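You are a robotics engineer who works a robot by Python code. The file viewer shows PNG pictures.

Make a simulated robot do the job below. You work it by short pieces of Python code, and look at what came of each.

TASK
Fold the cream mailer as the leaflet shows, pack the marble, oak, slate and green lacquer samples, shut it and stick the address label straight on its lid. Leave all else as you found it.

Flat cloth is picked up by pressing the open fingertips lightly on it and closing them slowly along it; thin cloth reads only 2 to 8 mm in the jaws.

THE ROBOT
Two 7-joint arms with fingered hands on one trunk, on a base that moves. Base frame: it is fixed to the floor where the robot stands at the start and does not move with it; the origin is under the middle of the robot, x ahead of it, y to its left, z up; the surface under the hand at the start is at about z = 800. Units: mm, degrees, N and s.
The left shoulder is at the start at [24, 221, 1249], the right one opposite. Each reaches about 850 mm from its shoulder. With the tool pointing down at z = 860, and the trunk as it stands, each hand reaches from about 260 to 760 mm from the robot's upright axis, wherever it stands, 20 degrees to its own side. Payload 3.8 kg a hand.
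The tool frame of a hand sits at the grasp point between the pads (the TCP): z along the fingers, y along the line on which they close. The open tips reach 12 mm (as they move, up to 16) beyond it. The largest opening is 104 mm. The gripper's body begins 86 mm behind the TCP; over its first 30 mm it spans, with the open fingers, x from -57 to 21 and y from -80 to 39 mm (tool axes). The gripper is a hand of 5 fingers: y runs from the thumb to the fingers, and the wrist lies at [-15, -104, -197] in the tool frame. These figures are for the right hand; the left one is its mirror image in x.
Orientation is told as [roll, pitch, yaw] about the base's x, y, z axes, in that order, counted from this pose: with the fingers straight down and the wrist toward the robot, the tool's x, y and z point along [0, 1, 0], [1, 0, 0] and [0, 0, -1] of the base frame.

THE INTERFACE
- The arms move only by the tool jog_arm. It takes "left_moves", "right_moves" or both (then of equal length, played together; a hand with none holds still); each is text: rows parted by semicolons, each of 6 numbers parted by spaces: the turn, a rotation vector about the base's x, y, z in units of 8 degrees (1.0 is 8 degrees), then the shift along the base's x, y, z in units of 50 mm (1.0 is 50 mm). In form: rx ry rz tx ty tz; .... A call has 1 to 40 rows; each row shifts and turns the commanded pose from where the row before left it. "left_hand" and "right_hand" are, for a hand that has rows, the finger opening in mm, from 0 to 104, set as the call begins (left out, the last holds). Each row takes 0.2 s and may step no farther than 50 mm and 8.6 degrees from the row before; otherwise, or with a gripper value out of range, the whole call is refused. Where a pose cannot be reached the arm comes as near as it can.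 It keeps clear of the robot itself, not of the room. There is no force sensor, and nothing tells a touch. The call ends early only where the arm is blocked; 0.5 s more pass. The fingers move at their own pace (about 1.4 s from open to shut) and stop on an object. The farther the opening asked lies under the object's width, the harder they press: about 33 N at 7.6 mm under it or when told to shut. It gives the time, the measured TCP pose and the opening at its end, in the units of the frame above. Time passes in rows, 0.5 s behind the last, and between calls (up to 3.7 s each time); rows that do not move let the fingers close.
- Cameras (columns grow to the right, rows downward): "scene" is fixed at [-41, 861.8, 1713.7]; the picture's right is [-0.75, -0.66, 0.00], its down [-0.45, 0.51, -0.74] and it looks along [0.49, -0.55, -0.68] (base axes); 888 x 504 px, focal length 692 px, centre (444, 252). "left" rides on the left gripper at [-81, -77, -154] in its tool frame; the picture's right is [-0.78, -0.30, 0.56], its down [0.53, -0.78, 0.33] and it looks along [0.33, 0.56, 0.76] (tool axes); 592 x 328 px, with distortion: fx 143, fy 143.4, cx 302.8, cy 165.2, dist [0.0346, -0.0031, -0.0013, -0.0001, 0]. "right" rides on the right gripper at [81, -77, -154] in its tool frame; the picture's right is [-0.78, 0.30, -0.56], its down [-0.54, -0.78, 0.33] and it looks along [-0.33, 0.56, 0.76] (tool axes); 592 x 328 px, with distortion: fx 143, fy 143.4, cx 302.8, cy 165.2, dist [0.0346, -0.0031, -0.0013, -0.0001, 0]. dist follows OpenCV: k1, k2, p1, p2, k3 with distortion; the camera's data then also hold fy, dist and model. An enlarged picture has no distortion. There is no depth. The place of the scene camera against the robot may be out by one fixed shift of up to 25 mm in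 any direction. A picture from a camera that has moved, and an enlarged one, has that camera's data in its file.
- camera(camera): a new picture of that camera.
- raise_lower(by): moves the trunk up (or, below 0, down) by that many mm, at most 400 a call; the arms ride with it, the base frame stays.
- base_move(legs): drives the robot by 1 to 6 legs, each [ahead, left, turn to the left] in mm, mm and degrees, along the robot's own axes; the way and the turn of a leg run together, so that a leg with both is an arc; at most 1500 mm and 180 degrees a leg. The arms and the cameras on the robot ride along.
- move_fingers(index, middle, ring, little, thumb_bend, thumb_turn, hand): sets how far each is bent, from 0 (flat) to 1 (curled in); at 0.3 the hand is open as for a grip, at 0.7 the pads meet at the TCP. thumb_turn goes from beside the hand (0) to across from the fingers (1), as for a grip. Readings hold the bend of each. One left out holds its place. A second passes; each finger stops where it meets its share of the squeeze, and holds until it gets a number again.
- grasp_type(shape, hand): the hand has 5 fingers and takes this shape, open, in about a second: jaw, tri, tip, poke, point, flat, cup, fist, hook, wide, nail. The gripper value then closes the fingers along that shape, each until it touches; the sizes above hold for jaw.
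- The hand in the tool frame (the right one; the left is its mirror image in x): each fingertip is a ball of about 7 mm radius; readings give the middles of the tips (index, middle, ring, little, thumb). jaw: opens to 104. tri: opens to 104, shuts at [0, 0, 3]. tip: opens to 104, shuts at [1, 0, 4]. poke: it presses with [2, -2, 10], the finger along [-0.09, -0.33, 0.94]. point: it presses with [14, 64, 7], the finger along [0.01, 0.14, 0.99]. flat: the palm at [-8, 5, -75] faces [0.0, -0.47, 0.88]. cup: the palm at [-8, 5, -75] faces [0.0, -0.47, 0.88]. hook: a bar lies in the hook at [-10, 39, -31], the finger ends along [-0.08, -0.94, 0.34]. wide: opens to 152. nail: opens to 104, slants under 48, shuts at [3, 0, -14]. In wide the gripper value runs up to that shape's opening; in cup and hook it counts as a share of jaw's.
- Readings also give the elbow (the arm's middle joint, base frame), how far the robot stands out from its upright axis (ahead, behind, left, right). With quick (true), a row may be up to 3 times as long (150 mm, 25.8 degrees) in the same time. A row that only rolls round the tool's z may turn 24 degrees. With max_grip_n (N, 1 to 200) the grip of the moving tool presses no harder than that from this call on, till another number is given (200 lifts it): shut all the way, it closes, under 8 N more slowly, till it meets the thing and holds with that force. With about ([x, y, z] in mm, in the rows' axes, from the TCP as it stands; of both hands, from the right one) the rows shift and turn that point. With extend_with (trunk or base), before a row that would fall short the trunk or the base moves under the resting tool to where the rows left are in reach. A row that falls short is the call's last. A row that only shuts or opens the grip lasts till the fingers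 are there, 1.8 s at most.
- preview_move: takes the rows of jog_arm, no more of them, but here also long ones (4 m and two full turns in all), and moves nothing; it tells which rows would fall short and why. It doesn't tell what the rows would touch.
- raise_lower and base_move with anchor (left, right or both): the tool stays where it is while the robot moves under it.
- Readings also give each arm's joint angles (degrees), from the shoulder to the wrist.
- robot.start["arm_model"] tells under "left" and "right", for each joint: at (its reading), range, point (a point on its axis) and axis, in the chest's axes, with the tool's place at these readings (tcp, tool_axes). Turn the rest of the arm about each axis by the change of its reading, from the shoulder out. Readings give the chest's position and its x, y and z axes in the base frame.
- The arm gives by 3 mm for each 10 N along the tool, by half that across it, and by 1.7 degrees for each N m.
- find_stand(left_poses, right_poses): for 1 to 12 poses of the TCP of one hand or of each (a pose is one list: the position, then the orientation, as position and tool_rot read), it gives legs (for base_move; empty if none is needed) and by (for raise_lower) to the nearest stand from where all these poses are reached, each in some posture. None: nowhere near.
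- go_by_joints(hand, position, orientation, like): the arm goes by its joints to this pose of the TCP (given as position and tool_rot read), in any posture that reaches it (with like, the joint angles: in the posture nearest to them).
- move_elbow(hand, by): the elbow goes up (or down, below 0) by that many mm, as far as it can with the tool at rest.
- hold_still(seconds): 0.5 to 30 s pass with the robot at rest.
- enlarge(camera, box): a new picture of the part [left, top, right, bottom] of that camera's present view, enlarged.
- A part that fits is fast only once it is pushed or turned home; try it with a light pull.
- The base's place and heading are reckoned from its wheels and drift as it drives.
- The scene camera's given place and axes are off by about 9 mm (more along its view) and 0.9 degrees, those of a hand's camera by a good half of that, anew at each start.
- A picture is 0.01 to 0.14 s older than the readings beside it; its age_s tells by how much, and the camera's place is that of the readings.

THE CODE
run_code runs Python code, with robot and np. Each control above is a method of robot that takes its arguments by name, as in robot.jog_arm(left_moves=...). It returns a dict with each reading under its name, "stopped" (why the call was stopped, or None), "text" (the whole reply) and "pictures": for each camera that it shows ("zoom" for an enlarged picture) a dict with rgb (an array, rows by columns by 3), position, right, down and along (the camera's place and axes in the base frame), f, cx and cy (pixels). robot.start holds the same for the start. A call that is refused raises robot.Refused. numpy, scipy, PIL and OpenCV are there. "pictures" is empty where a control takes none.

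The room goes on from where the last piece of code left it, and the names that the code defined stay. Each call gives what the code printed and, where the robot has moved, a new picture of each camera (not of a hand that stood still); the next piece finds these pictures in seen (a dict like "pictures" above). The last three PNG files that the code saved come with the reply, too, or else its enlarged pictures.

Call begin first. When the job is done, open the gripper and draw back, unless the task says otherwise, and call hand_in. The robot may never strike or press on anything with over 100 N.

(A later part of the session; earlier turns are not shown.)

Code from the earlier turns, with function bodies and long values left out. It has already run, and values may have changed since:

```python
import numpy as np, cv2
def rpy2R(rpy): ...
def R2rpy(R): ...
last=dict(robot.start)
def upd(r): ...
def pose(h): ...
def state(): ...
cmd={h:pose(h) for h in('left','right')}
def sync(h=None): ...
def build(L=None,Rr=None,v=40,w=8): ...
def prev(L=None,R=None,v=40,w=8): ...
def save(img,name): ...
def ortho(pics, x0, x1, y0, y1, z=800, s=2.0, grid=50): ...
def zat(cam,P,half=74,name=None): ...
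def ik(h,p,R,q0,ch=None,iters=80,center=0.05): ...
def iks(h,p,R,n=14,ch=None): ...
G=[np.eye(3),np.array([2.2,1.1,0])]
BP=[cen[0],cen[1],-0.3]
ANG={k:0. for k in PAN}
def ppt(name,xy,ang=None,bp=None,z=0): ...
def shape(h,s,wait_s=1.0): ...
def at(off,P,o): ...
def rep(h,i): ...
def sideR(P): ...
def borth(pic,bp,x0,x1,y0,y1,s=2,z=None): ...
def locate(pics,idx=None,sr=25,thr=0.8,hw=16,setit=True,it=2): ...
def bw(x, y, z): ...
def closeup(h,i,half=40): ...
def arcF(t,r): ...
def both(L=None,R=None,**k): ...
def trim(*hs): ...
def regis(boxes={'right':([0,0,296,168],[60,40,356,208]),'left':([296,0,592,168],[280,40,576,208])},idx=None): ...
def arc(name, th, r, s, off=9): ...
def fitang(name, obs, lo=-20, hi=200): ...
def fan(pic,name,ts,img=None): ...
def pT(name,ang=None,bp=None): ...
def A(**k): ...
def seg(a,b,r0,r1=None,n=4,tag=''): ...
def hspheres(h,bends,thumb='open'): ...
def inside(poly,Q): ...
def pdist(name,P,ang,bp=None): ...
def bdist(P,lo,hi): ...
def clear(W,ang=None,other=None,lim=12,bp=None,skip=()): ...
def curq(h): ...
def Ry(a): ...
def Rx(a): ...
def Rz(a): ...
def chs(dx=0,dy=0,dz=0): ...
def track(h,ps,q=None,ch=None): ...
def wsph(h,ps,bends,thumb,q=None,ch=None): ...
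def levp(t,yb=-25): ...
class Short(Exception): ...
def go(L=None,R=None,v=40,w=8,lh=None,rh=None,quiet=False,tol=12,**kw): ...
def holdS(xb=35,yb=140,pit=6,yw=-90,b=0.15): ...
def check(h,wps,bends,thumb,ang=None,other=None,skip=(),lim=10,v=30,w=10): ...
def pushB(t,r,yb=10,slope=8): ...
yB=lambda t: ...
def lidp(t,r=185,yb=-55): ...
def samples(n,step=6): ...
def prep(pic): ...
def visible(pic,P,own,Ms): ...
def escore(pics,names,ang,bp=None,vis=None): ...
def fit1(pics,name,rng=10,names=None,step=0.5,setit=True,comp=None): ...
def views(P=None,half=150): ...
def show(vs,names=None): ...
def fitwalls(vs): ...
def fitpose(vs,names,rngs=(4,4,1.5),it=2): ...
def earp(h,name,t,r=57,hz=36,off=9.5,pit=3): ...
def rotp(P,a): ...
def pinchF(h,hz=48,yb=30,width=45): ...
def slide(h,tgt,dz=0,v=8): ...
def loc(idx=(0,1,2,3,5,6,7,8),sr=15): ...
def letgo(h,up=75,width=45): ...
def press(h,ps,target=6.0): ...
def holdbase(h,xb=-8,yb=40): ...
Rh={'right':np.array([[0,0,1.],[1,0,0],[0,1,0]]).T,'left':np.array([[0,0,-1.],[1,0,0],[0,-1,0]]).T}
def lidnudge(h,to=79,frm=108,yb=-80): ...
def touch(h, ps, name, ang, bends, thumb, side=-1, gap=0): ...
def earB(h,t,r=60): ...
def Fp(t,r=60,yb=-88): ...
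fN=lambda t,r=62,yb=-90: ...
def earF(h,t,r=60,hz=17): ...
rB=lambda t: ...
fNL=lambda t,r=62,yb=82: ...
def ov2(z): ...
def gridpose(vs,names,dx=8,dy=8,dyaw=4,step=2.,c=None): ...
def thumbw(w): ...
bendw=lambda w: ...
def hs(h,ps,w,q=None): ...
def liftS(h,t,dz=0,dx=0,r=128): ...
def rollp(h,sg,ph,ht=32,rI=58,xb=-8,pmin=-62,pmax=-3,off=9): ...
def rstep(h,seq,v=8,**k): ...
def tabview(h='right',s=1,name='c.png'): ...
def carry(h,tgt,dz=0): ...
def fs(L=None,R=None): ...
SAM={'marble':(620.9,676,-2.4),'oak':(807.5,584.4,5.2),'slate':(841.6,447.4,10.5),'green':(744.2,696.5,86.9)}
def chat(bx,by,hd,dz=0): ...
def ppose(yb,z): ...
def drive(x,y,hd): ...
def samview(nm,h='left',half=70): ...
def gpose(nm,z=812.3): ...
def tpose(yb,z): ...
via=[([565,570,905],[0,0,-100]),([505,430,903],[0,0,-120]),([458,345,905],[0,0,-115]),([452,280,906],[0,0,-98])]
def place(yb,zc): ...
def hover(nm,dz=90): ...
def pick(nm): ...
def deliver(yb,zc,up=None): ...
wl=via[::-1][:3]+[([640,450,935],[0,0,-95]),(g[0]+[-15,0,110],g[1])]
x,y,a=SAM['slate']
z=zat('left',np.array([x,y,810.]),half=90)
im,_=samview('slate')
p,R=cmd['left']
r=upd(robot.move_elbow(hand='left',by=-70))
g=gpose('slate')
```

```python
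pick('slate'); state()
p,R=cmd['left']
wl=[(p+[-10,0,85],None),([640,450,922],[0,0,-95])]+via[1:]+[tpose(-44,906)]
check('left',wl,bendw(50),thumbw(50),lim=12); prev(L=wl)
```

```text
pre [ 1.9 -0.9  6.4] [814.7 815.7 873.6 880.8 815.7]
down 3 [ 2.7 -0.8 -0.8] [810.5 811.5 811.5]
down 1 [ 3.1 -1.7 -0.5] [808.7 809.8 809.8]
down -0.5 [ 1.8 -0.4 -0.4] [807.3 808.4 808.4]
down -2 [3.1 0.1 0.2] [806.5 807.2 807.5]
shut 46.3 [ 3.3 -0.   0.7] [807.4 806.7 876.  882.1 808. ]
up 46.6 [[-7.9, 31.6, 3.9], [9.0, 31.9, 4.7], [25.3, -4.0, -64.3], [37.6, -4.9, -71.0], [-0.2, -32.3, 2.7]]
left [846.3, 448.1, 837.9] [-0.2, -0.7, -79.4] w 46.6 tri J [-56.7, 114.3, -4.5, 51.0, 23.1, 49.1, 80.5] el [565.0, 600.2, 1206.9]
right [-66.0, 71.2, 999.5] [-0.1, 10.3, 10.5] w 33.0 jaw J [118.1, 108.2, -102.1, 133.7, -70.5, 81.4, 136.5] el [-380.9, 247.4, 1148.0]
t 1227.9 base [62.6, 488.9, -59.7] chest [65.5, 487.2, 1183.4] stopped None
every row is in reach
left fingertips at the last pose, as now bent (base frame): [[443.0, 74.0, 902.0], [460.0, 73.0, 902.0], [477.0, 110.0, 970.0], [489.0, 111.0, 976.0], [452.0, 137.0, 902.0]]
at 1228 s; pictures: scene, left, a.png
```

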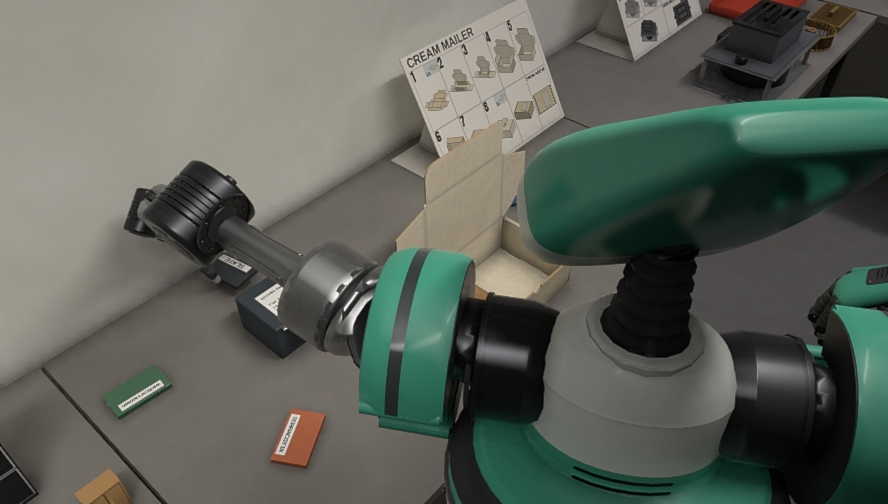

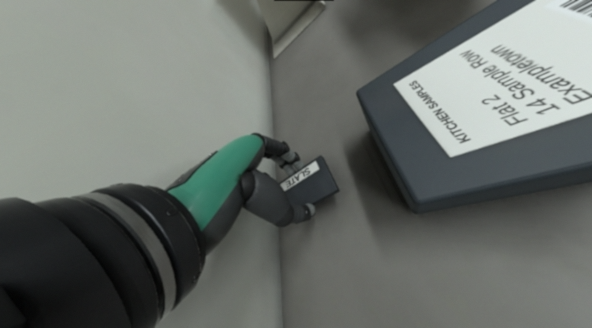

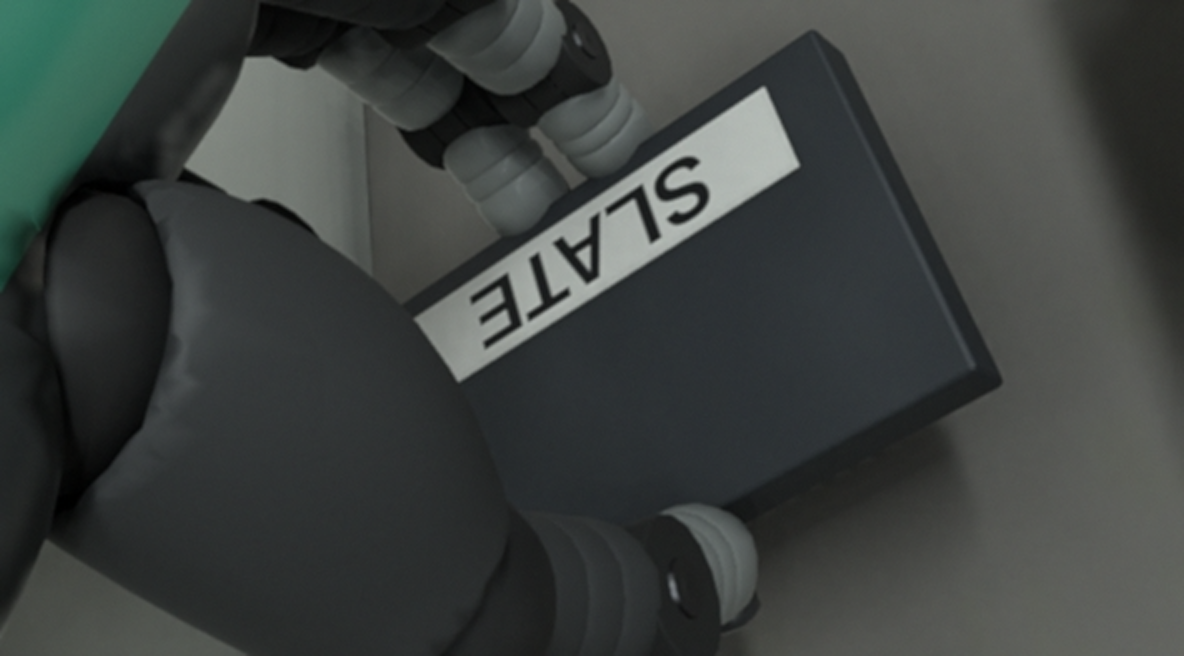

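```python
both(L=wl,v=18,w=4); print(last['left_grip_width'])
place(-45,816.0)
z1=zat('left',bw(0,0,820),half=110); save(cv2.resize(z1['rgb'],None,fx=2,fy=2,interpolation=cv2.INTER_CUBIC),'b.png')
g=gpose('green'); print(R2rpy(g[1]))
wl=via[::-1]+[([680,650,915],[0,0,-50]),(g[0]+[0,0,90],g[1])]
check('left',wl+[g],bendw(72),thumbw(72),lim=12); prev(L=wl+[g]); state()
```

```text
46.2
817.0 -1.5 46.2
815.5 -0.1 46.4
814.0 1.3 46.1
812.5 2.8 46.1
[ 0.  -0.6 -3.1]
   20 / 32 [611. 602. 909.]  IK e=0 m=3 [  87.7  144.  -102.8  118.3  122.3  -49.7  -64.3]
   21 / 32 [634. 618. 911.]  IK e=0 m=2 [  87.5  144.5 -102.5  116.1  120.5  -46.   -56.6]
   22 / 32 [657. 634. 913.]  IK e=0 m=3 [  86.5  144.4 -102.   114.1  118.   -41.9  -47.8]
   31 / 32 [746.8 697.7 812.3] table:thbT -1
every row is in reach
left fingertips at the last pose, as now bent (base frame): [[784.0, 689.0, 805.0], [785.0, 706.0, 805.0], [740.0, 725.0, 865.0], [740.0, 737.0, 871.0], [708.0, 702.0, 806.0]]
left [450.8, 106.4, 902.6] [-0.2, -0.3, -90.8] w 60.5 tri J [-51.4, 141.5, 33.0, 108.0, 71.5, -18.9, 50.4] el [526.6, 469.4, 1297.8]
right [-64.3, 70.1, 1000.0] [-0.1, 10.3, 10.6] w 33.0 jaw J [117.3, 108.1, -103.6, 133.5, -71.6, 80.1, 136.0] el [-381.7, 246.1, 1153.0]
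t 1249.3 base [62.6, 489.0, -59.7] chest [64.1, 489.7, 1191.1] stopped None
at 1249 s; pictures: scene, left, b.png
```

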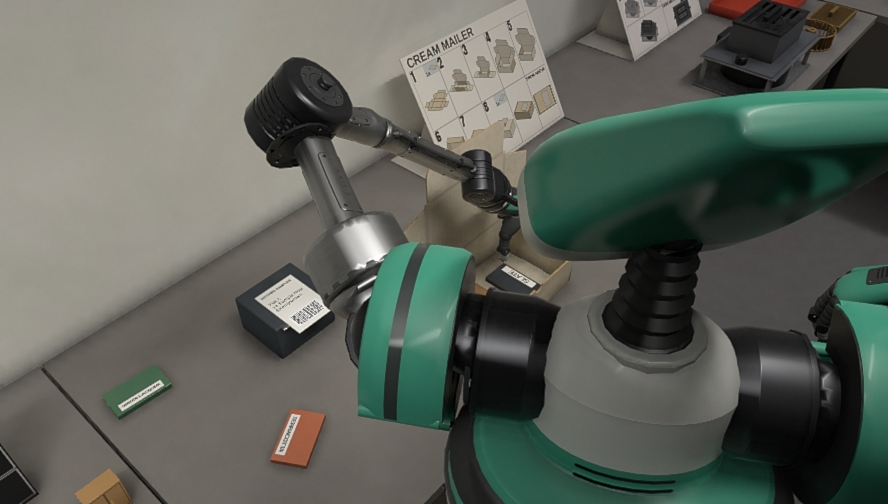

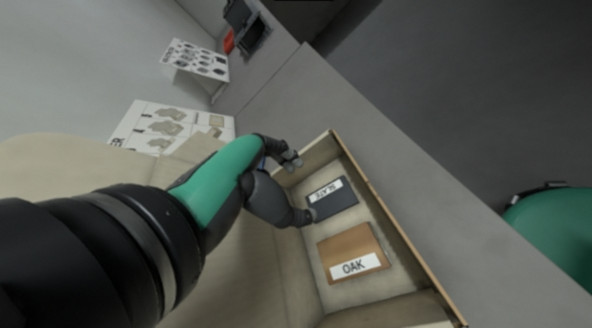

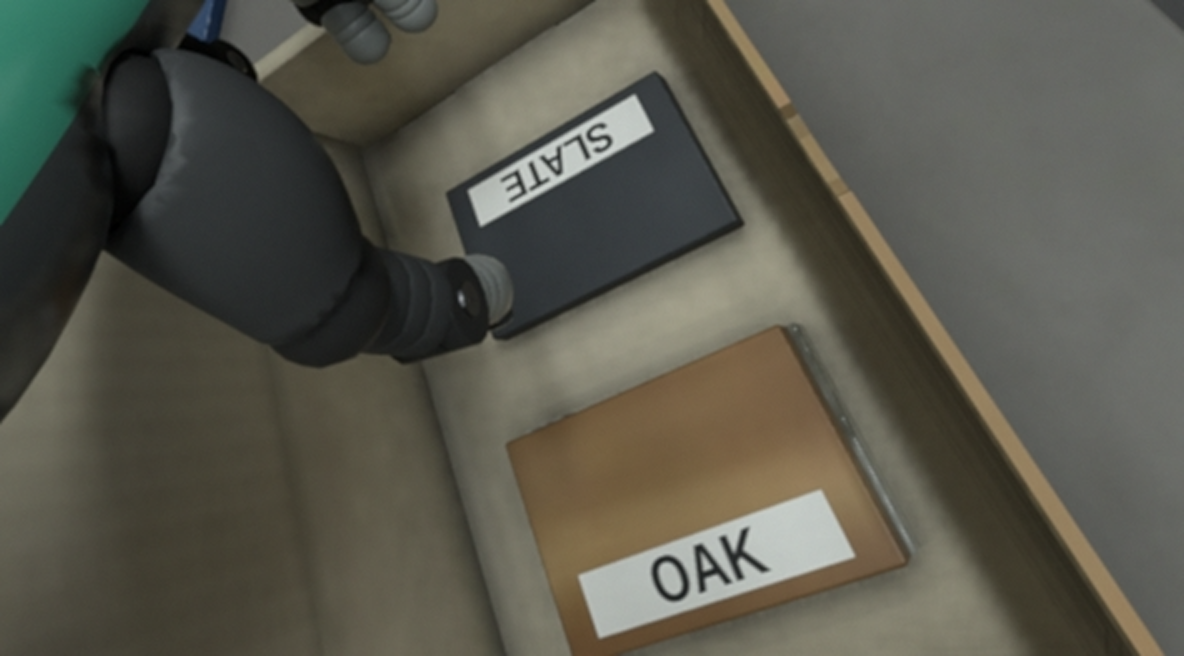

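```python
both(L=wl,v=28,w=6,lh=72); trim('left')
im,_=samview('green'); save(im,'a.png'); state(); prev(L=[g])
```

```text
left [745.5, 697.7, 902.4] [0.1, -0.6, -3.3] w 72.4 tri J [53.9, 134.6, -94.9, 109.8, 63.6, -18.9, 63.1] el [401.6, 802.5, 1309.0]
right [-64.5, 70.4, 999.9] [-0.1, 10.3, 10.6] w 33.0 jaw J [117.2, 108.1, -103.6, 133.4, -71.6, 80.1, 136.0] el [-384.5, 246.5, 1159.9]
t 1258.0 base [62.6, 488.9, -59.7] chest [63.8, 490.1, 1191.4] stopped None
every row is in reach
left fingertips at the last pose, as now bent (base frame): [[789.0, 688.0, 809.0], [789.0, 705.0, 809.0], [740.0, 724.0, 869.0], [740.0, 736.0, 875.0], [702.0, 700.0, 810.0]]
at 1258 s; pictures: scene, left, a.png
```

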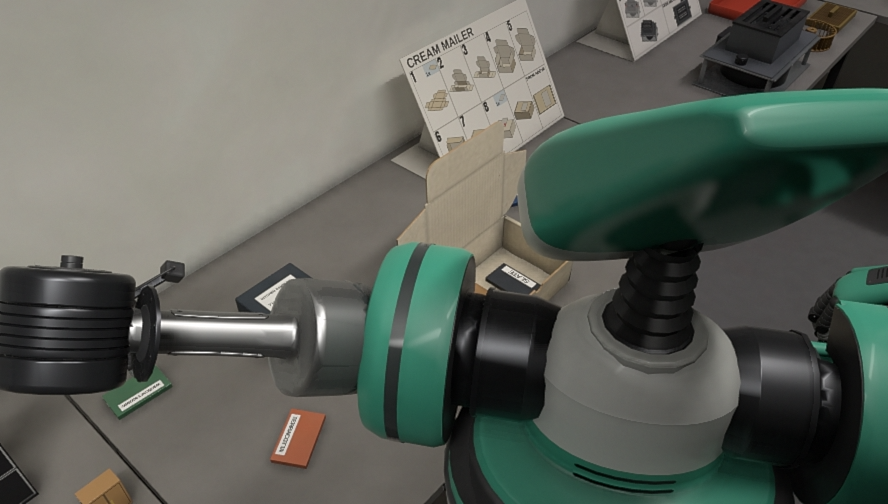

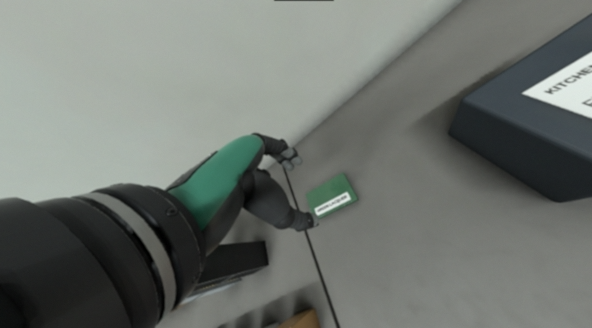

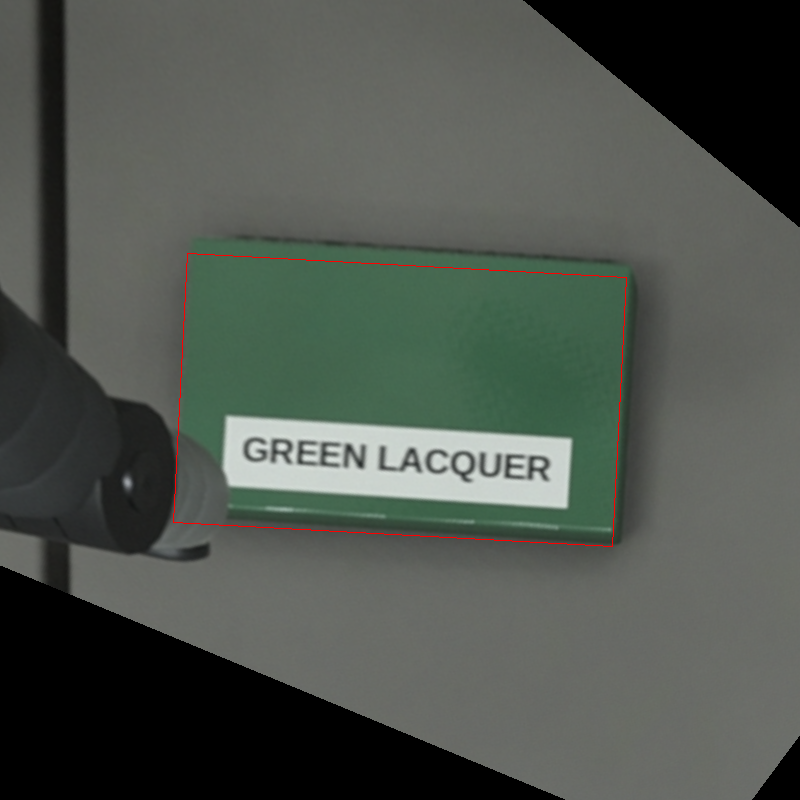

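```python
SAM['green']=(SAM['green'][0]+2.8,SAM['green'][1]-0.5,86.9)
pick('green'); state()
p,R=cmd['left']
wl=[(p+[0,0,60],None),([680,650,905],[0,0,-50])]+via+[tpose(-45,906)]
prev(L=wl)
```

```text
pre [ 0.4 -0.   6.8] [815.6 815.6 875.  881.1 815.5]
down 3 [-1.3  1.5  2.1] [813.9 813.9 813.8]
down 1 [-0.2  2.4  1. ] [810.8 810.7 810.8]
down -0.5 [-0.4  1.5  1.3] [809.6 809.6 809.5]
down -2 [-1.1 -0.1  1.6] [808.4 808.4 808.3]
shut 46.5 [-1.3 -0.2  2. ] [808.5 808.9 878.6 882.2 808.7]
up 45.7 [[-9.3, 30.2, 3.9], [8.8, 30.3, 4.3], [25.0, -5.5, -66.4], [36.8, -5.3, -70.0], [-0.2, -34.1, 3.1]]
left [749.6, 699.3, 838.5] [0.3, -1.1, -3.4] w 45.7 tri J [68.2, 127.6, -108.4, 104.3, 46.3, -20.3, 72.6] el [419.0, 815.4, 1252.8]
right [-64.4, 70.4, 999.8] [-0.1, 10.3, 10.5] w 33.0 jaw J [117.1, 108.0, -103.8, 133.4, -71.7, 79.9, 135.9] el [-384.5, 246.5, 1159.9]
t 1268.6 base [62.6, 488.9, -59.7] chest [63.3, 490.2, 1193.4] stopped None
every row is in reach
left fingertips at the last pose, as now bent (base frame): [[440.0, 77.0, 903.0], [458.0, 77.0, 904.0], [475.0, 113.0, 973.0], [487.0, 113.0, 977.0], [450.0, 141.0, 904.0]]
at 1269 s; pictures: scene, left, a.png
```

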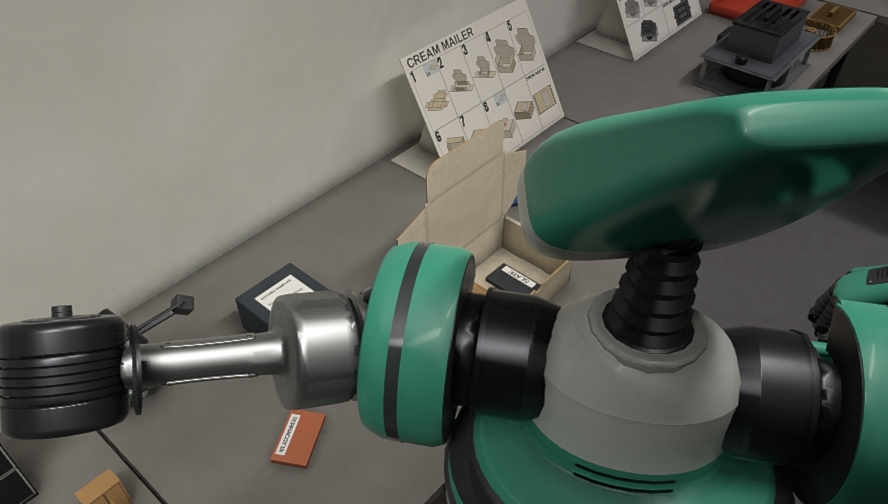

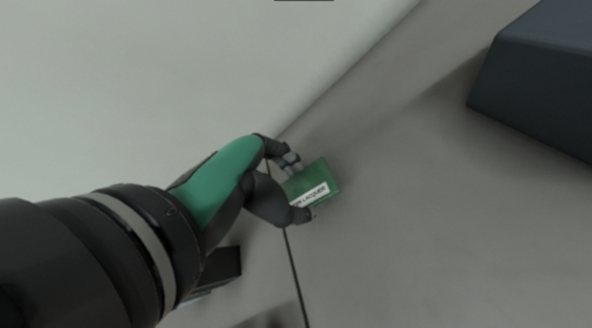

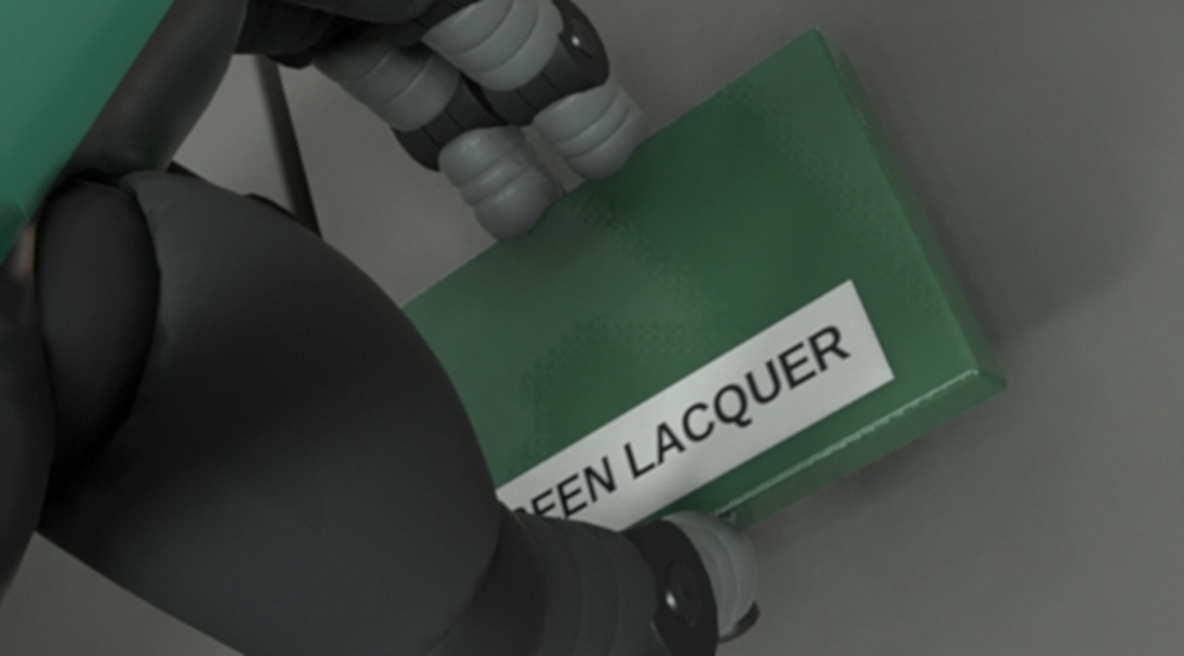

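```python
both(L=wl,v=18,w=4); print(last['left_grip_width'])
place(-45.5,824.5)
z1=zat('left',bw(0,0,820),half=110); save(cv2.resize(z1['rgb'],None,fx=2,fy=2,interpolation=cv2.INTER_CUBIC),'b.png')
z2=zat('right',ppt('T',[300,0])[0],half=45); save(cv2.resize(z2['rgb'],None,fx=2,fy=2,interpolation=cv2.INTER_CUBIC),'a.png')
z3=zat('right',np.array([800,-250,950.]),half=50); save(cv2.resize(z3['rgb'],None,fx=2,fy=2,interpolation=cv2.INTER_CUBIC),'c.png')
```

```text
46.4
825.5 0.0 46.3
824.0 0.9 46.3
822.5 2.0 46.1
at 1292 s; pictures: scene, left, b.png, a.png, c.png
```

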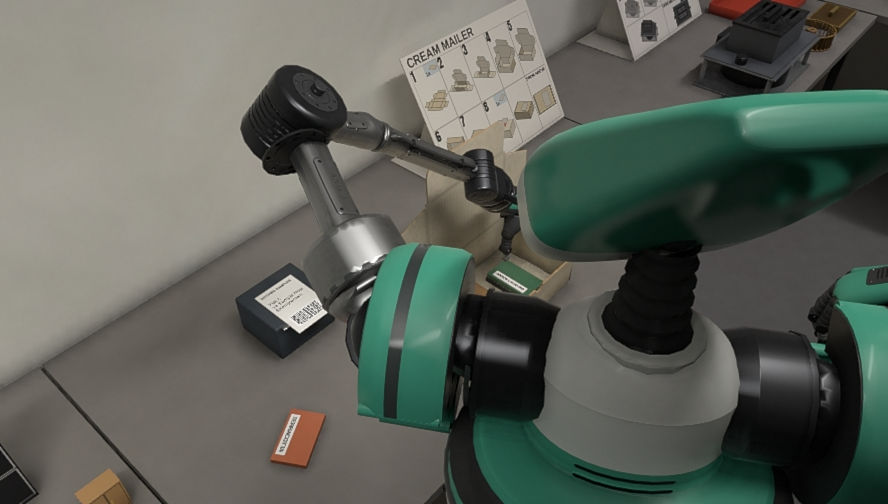

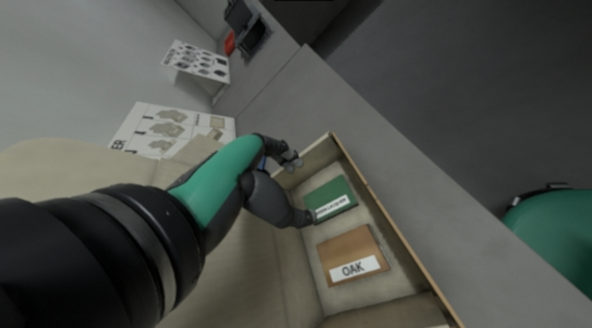

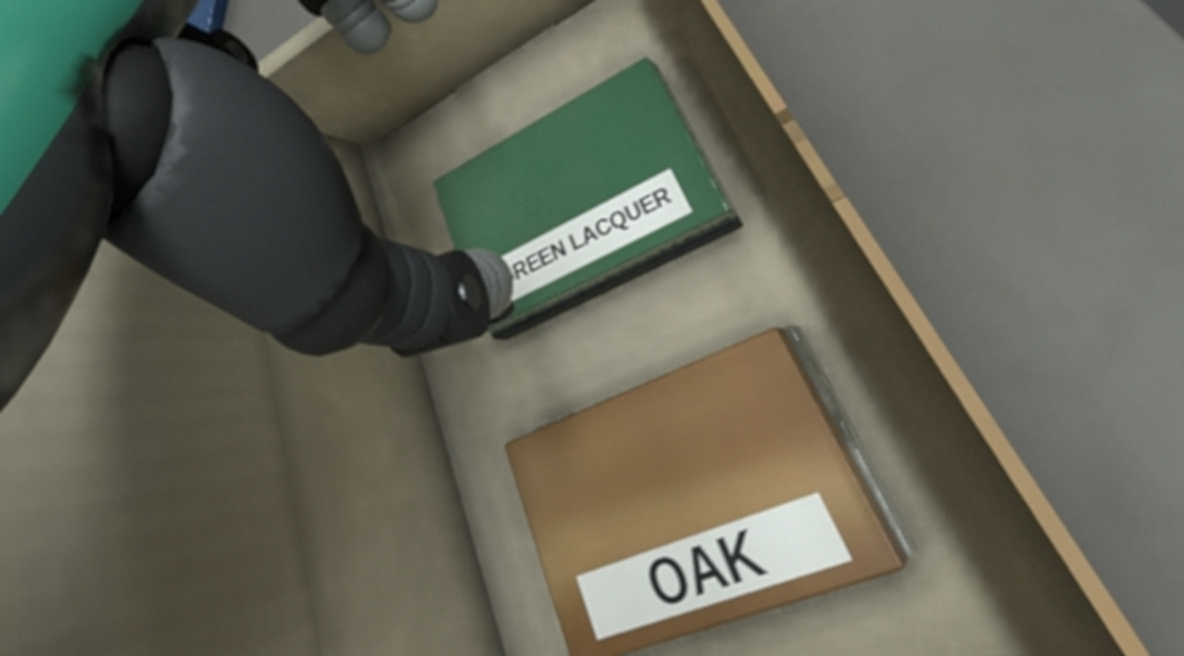

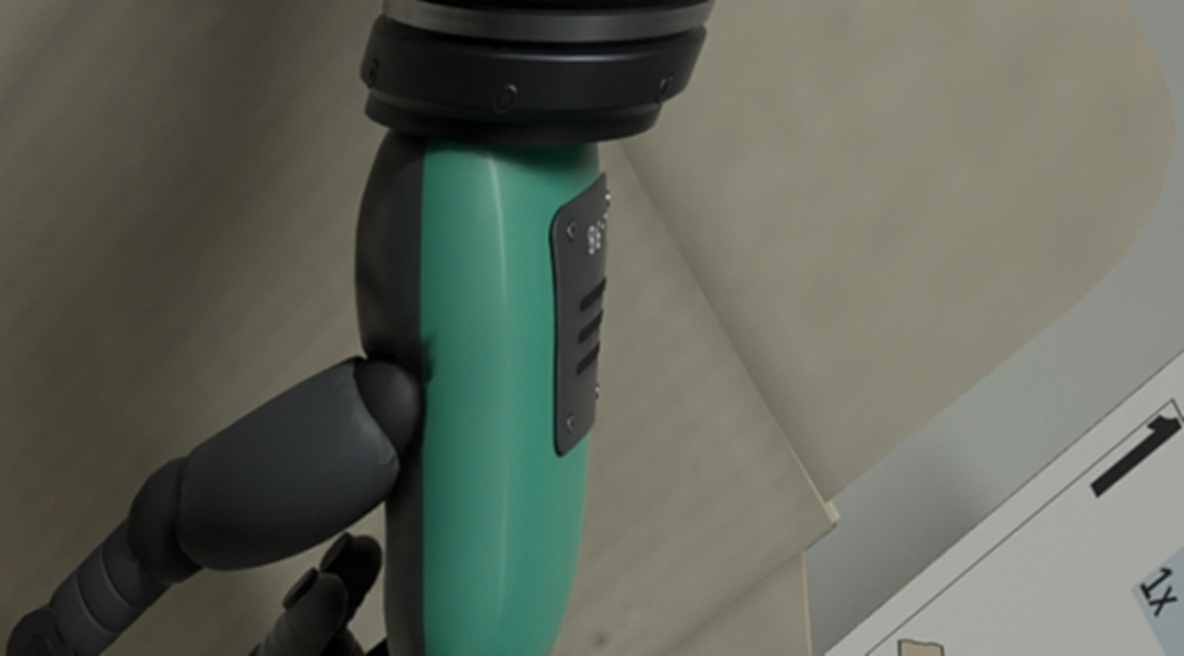

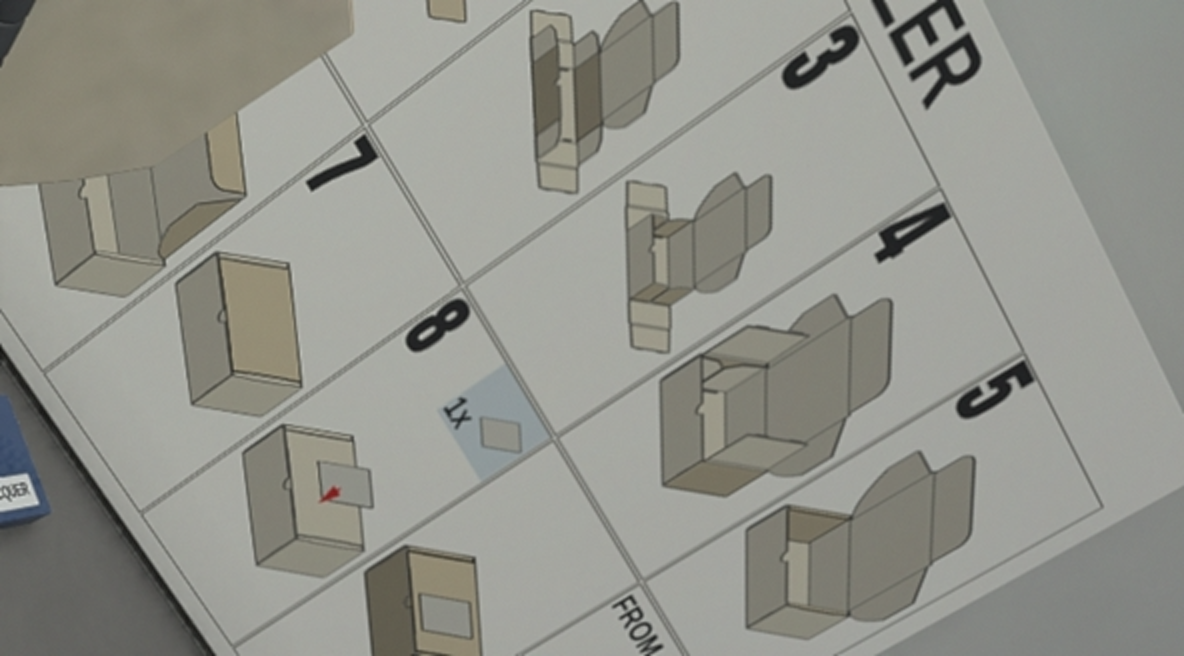

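```python
p,R=cmd['left']; both(L=[(p+[-15,0,45],None)],v=20)
drive(-90,490,-60)
drive(-90,490,0)
shape('left','jaw',0.5)
p,R=cmd['left']; print(p,R2rpy(R))
both(L=[([300,760,980],[0,-10,-40]),([200,800,990],[0,-20,-45])],v=35,lh=104)
r=upd(robot.raise_lower(by=80)); sync('left'); sync('right'); print(r['stopped'])
drive(20,150,0); state()
```

```text
stopped None [-87.9, 488.4, -59.3] [585.0, 351.0, 482.0, 572.0]
stopped None [-89.4, 492.7, 0.8] [585.0, 360.0, 480.0, 574.0]
[425.5 622.  948.2] [ -0.1  -0.6 -30.7]
None
stopped None [19.6, 155.2, 0.2] [367.0, 392.0, 487.0, 579.0]
left [309.9, 459.2, 1070.7] [0.1, -19.9, -45.1] w 98.3 jaw J [-28.1, 27.5, 50.0, 139.0, 92.9, -83.6, -40.9] el [-70.0, 531.2, 1048.6]
right [315.0, -167.7, 1080.7] [-0.1, 10.2, 70.4] w 33.0 jaw J [55.7, 107.2, -54.7, 130.2, -61.9, 65.2, 130.1] el [-0.2, -352.9, 1324.9]
t 1306.1 base [19.6, 155.2, 0.2] chest [-1.1, 154.2, 1275.1] stopped None
at 1306 s; pictures: scene, right, left
```

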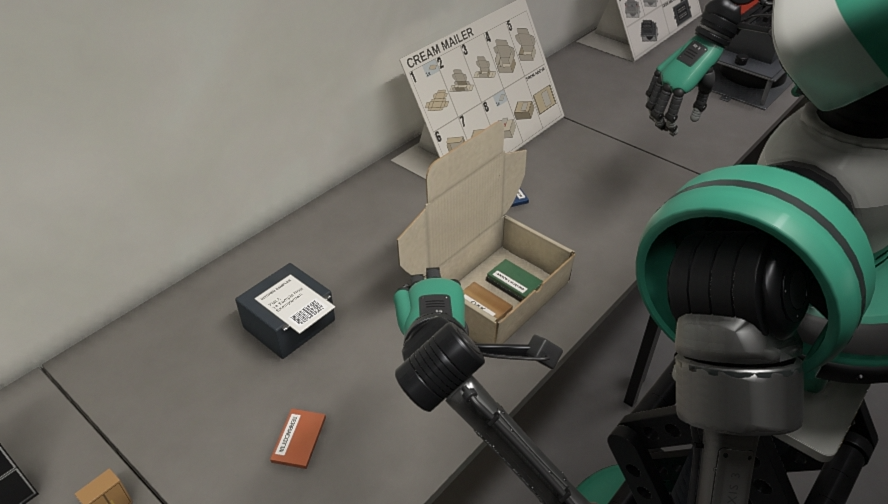

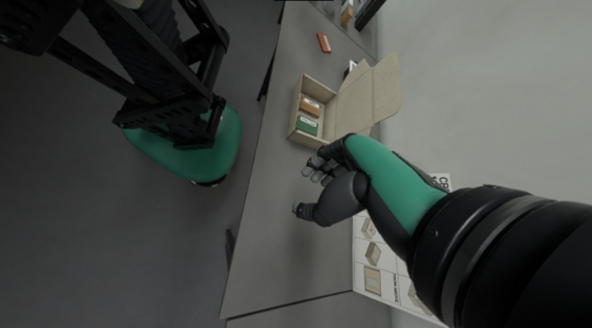

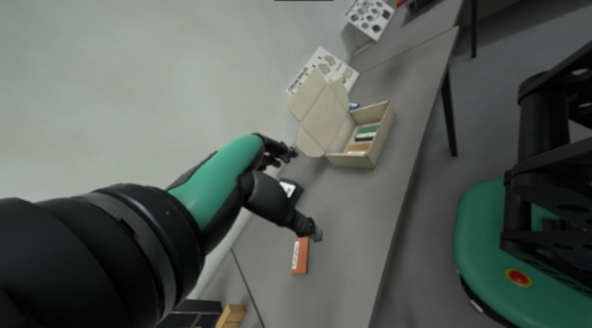

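```python
both(L=[([390,360,965],[0,-20,-65])],R=[([390,-60,965],[0,-20,65])],v=30,rh=20); state()
vs=views(bw(20,0,880),140)
BP[:]=[454,150.5,-0.2]
gridpose(vs[:2],['SL','SR','base','F'],dx=10,dy=10,dyaw=2.1)
print(fit1(vs[:2],'F',6,['F']),fit1(vs[:2],'B',4,['B']),fit1(vs[:2],'lid',8,['DL','DR','T','lid']),fit1(vs[:2],'T',8,['T']),fit1(vs[:2],'DL',8),fit1(vs[:2],'DR',8))
bh=list(BP); gridpose(vs[2:],['SL','SR','base','F','lid','T','DL','DR'],dx=10,dy=10,dyaw=2.1); bs=list(BP); BP[:]=bh
def setG(bs,b):
    Q=Rz(b[2]-bs[2]); t=np.array([b[0],b[1],0])-Q@[bs[0],bs[1],0]; G[0]=Q@G[0]; G[1]=Q@G[1]+t
setG(bs,bh); vs=views(bw(20,0,880),140); show(vs)
```

```text
left [390.9, 361.6, 964.3] [-0.2, -19.6, -64.8] w 98.3 jaw J [-9.9, 34.6, 10.6, 119.5, 84.2, -74.3, -55.1] el [14.8, 549.1, 1036.2]
right [390.4, -60.9, 965.1] [-0.3, -19.8, 65.0] w 18.1 jaw J [46.8, 89.1, -73.1, 119.3, -40.8, 28.5, 100.0] el [70.3, -357.6, 1256.8]
t 1307.8 base [19.5, 155.5, 0.2] chest [-1.1, 155.6, 1275.7] stopped None
[(np.float64(64.5), [454.0, 144.5, -0.2]), (np.float64(62.7), [454.0, 146.5, -0.2]), (np.float64(62.3), [454.0, 144.5, 0.5])]
pose [454.9 145.5  -0.1]
(86.0, 1.6) (85.5, 0.0) (4.5, 1.6) (-5.0, 1.1) (5.0, 1.4) (5.0, 1.0)
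[(np.float64(45.2), [454.9, 147.5, -0.8]), (np.float64(44.4), [452.9, 147.5, 0.6]), (np.float64(42.0), [452.9, 145.5, 0.6])]
pose [454.6 147.6  -0.9]
at 1308 s; pictures: scene, right, left, a.png, b.png
```

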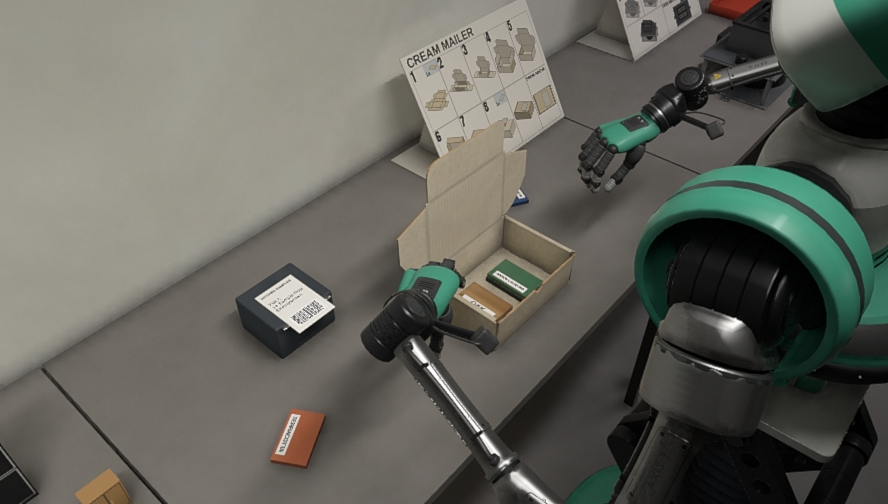

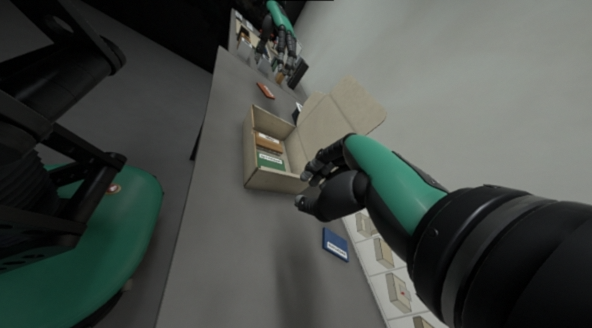

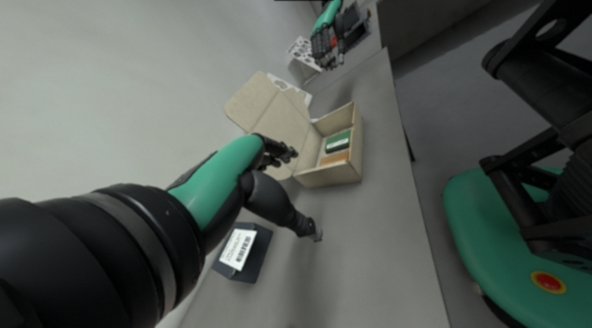

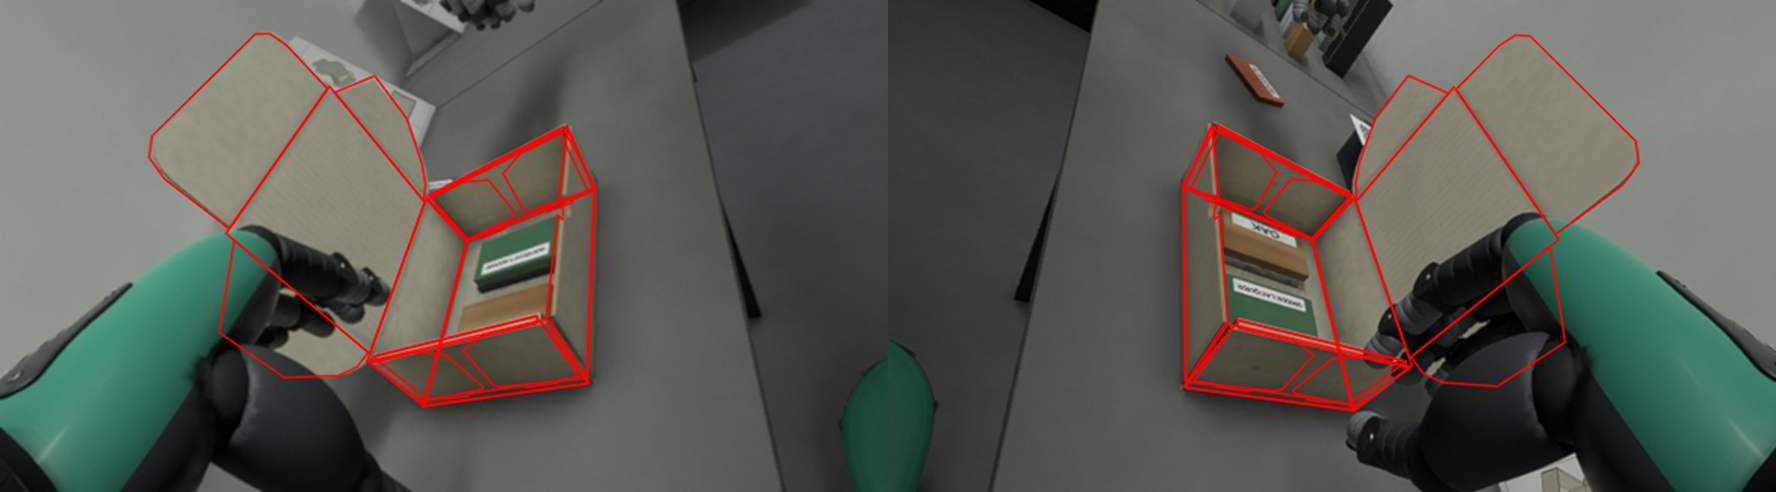

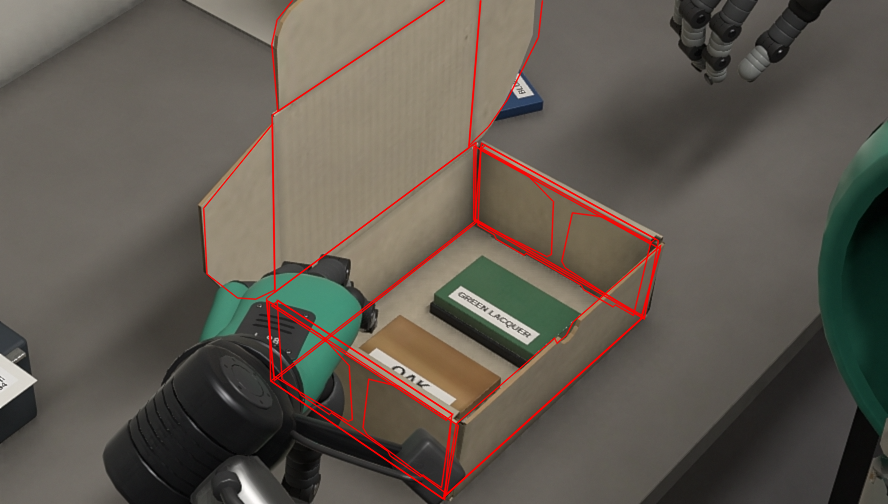

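```python
ANG.update(B=89.5,lid=-2,T=0,DL=0,DR=0,F=84.5)
nm=['SL','SR','base','F','lid','T','DL','DR']
gridpose(vs[:2],nm,dx=4,dy=4,dyaw=1.4); print(fit1(vs[:2],'lid',5,['DL','DR','T','lid']),fit1(vs[:2],'F',5))
bh=list(BP); gridpose(vs[2:],nm,dx=4,dy=4,dyaw=1.4); bs=list(BP); BP[:]=bh; setG(bs,bh); vs=views(bw(20,0,880),140); show(vs)
def flap(h,t,d=50,s=82,tilt=None):
    sg=1 if h=='left' else -1; nm='DL' if sg>0 else 'DR'
    th=np.interp(t,[0,15,65,90,125],[0,6,6,0,-9]) if tilt is None else tilt
    a=A(**{nm:t,'lid':LID0+th})
    P=ppt(nm,[151+s,sg*(102+d)],a,z=-9.5)[0]
    turn=np.interp(t,[0,60,125],[-8,8,32])
    R=Rz(BP[2])@Rz(sg*turn)@Rx(sg*8)@Rh[h]
    ps=at([sg*11,58,3.5],P,R)
    return touch(h,ps,nm,a,[.3]*4,'open'),a
LID0=ANG['lid']
hpR=(bw(10,-45,835),rpy2R([0,0.5,90+BP[2]]))
WR=hs('right',hpR,20,ik('right',*hpR,curq('right'))[0]); print(clear(WR,lim=25))
tsD=[-14,0,15,35,55,75,90,105,115,125]
for t in tsD:
    ps,a=flap('left',t); print(t,ps[0],R2rpy(ps[1]),clear(hs('left',ps,104),a if t>=0 else ANG,WR,lim=10),'|',clear(WR,a,lim=8))
```

```text
[(np.float64(107.6), [454.9, 145.5, -0.1]), (np.float64(106.2), [454.9, 143.5, 0.6]), (np.float64(104.0), [452.9, 143.5, -0.1])]
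pose [455.4 145.5  -0.1]
(-1.5, 1.2) (85.5, 1.4)
[(np.float64(53.1), [455.4, 143.5, 0.6]), (np.float64(50.8), [453.4, 145.5, 0.6]), (np.float64(50.4), [455.4, 141.5, 0.6])]
pose [454.6 143.4   0.8]
base:midT 19, B:lit 15, lid:palm 12, T:wrist 23, SR:thenar 23, PR:thenar 17, IR:thenar 17, DR:wrist 13, table:midT 21
-14 [611.9 275.3 965.4] [-82.    0.   -8.1] DL:thbT 9 | 
0 [487.8 307.4 969.8] [-82.    0.   -8.1] DL:rng -2 | 
15 [465.9 304.4 969.8] [-82.    0.   -4.1] DL:rng -0 | lid:wrist 3, DR:wrist -1
35 [447.1 294.1 968.5] [-82.    0.    1.2] DL:rngT 0 | lid:wrist 3, DR:wrist -1
55 [432.8 278.6 967.5] [-82.    0.    6.6] DL:idxT 0 | lid:wrist 3, DR:wrist -1
75 [427.3 258.  968.9] [-82.    0.   13.4] DL:idxT 0 | lid:wrist 8, DR:wrist 4
90 [429.6 240.2 971.9] [-82.   0.  19.] DL:idxT 0 | 
105 [436.5 221.3 974.9] [-82.    0.   24.5] DL:idxT 0 | 
115 [443.3 209.3 976.5] [-82.   -0.   28.2] DL:midT -0 | 
125 [451.8 197.8 977.6] [-82.    0.   31.9] DL:midT -0 |
at 1308 s; pictures: a.png, b.png
```

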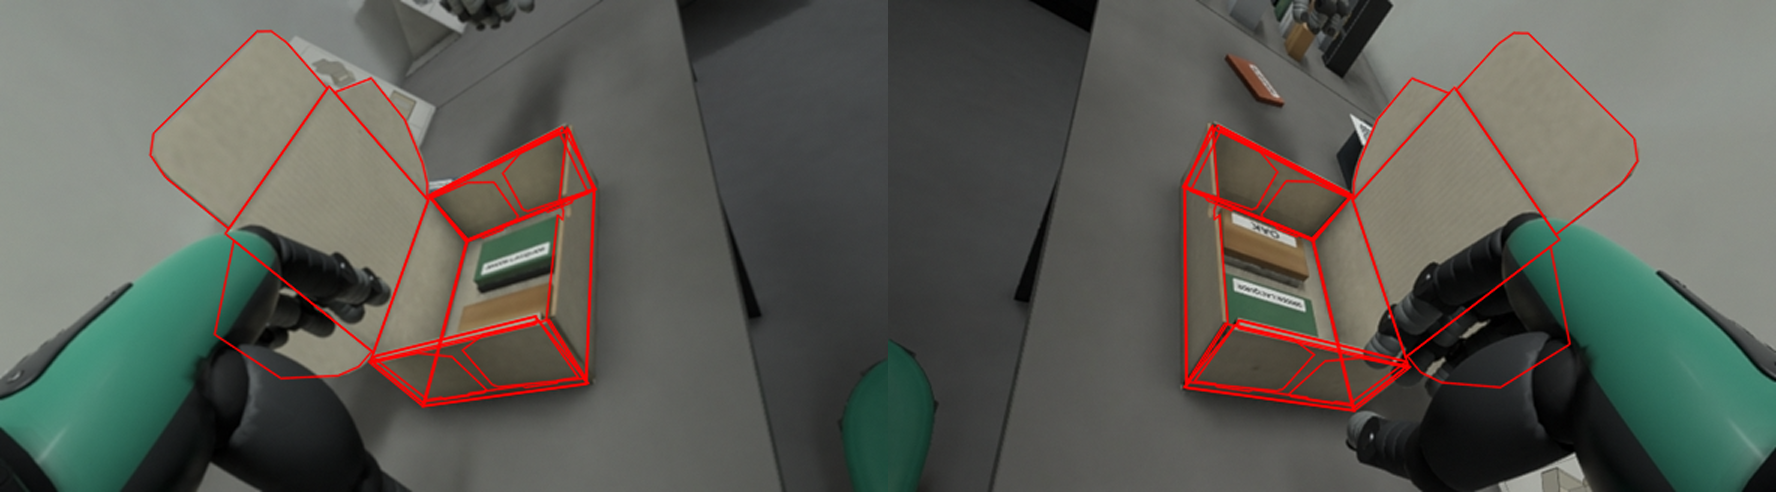

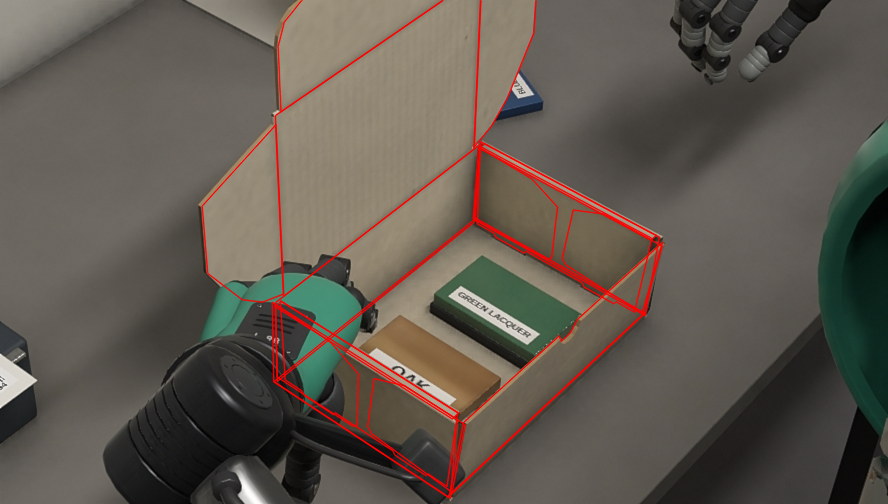

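```python
def touchf(h,ps,name,ang,w):
    n,P,r=hs(h,ps,w);M=pT(name,ang);nz=-M[:3,2]
    idx=[i for i,x in enumerate(n) if x in('idxT','midT','rngT')];Q=(P[idx]-M[:3,3])@M[:3,:3]
    d=(-(Q[:,2]+1)-1-r[idx]).min()
    return (ps[0]-nz*d,ps[1])
def flap(h,t,d=50,s=82,tilt=None):
    sg=1 if h=='left' else -1; nm='DL' if sg>0 else 'DR'
    th=np.interp(t,[0,15,65,90,125],[0,5,5,0,-9]) if tilt is None else tilt
    a=A(**{nm:t,'lid':LID0+th})
    P=ppt(nm,[151+s,sg*(102+d)],a,z=-9.5)[0]
    turn=np.interp(t,[0,60,125],[-3,10,32])
    R=Rz(BP[2])@Rz(sg*turn)@Rx(sg*8)@Rh[h]
    return touchf(h,at([sg*11,58,3.5],P,R),nm,a,104),a
hpR=(bw(10,-45,833),rpy2R([0,0,90+BP[2]]))
wr=[(hpR[0]+[-25,-20,115],hpR[1]),(hpR[0]+[0,0,85],hpR[1])]
check('right',wr+[(hpR[0]+[0,0,12],hpR[1])],bendw(20),thumbw(20))
both(R=wr,v=25,rh=20,max_grip_n=45)
press('right',hpR,6.5)
WR=hs('right',pose('right'),20,curq('right'))
p0=flap('left',0)[0]
wl=[(p0[0]+[-40,120,10],p0[1]),(p0[0]+[15,70,0],p0[1]),(p0[0]+[15,0,0],p0[1])]
check('left',wl,[.3]*4,'open',other=WR)
for q,e,m in track('left',build(wl+[flap('left',t)[0] for t in tsD[1:]],None,30,10)['left'])[::4]: print(q,round(e),round(m))
prev(L=wl+[flap('left',t)[0] for t in tsD[1:]])
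```

```text
right press dz -4.5 [ 0.9 -0.1  6.3] [-0.2, 0.1, 89.9] [830.8 831.6 835.7 847.2 831.2] [0.63, 0.63, 0.62, 0.62, 0.62, 1.0]
[ -8.7  37.5   9.4 114.6  90.8 -71.8 -51.1] 0 29
[ -3.8  35.4  10.6  97.9 104.9 -73.4 -32.9] 0 42
[ -1.4  26.5  17.1  87.5 107.4 -75.6  -8.8] 0 39
[  8.3  19.8  11.9  79.7 100.9 -70.9  -2.1] 0 43
[  2.5  16.3   6.   90.2  97.6 -62.4   1.4] 0 39
[-21.7  12.6   0.5 115.5  88.  -34.    7.5] 0 29
[-23.4   1.9 -12.8 118.7  38.  -13.4  43.2] 0 25
every row is in reach
left fingertips at the last pose, as now bent (base frame): [[503.0, 227.0, 983.0], [503.0, 228.0, 965.0], [500.0, 234.0, 949.0], [486.0, 248.0, 938.0], [402.0, 166.0, 977.0]]
at 1313 s; pictures: scene, right
```

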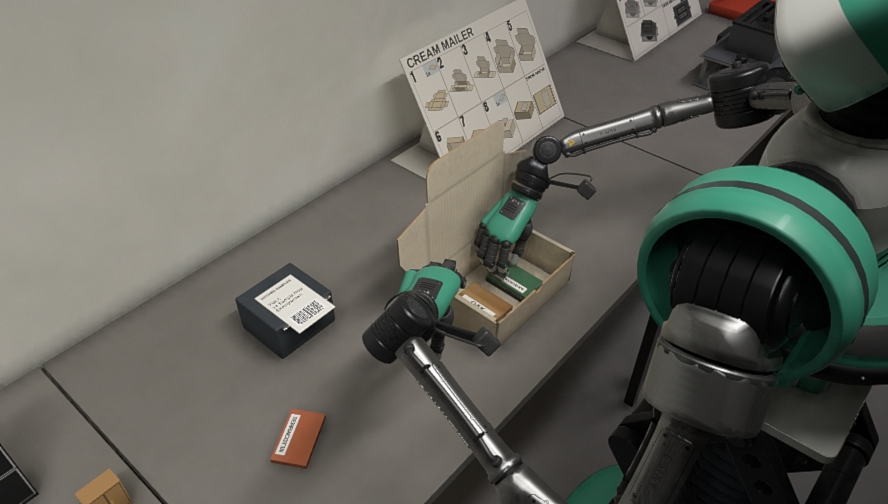

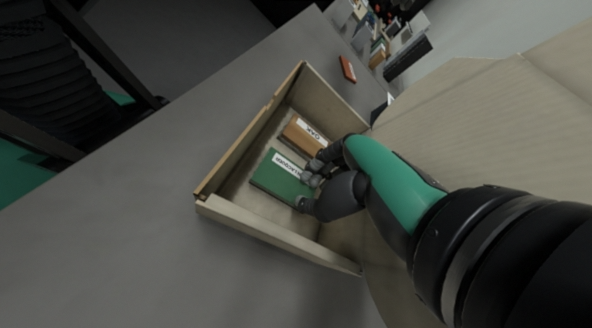

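```python
both(L=wl,v=25,lh=104,max_grip_n=45); trim('left')
both(L=[flap('left',t)[0] for t in (0,15,35,55)],v=8,w=4); rep('left',1)
ANG.update(DL=55,lid=LID0+5)
vs=views(bw(50,70,950),130)
print(fit1(vs,'lid',10,['T','lid']),fit1(vs,'DL',14)); show(vs)
```

```text
left tip [493.3 284.9 957.3] tcp err [-1.4  0.7  1.2] rot [-82.0, -0.1, 9.3] off [11.8, 60.6, 3.7] [0.31, 0.3, 0.3, 0.32, 0.33, 0.97]
(6.0, 3.5) (48.5, 1.9)
at 1323 s; pictures: scene, left, a.png, b.png
```

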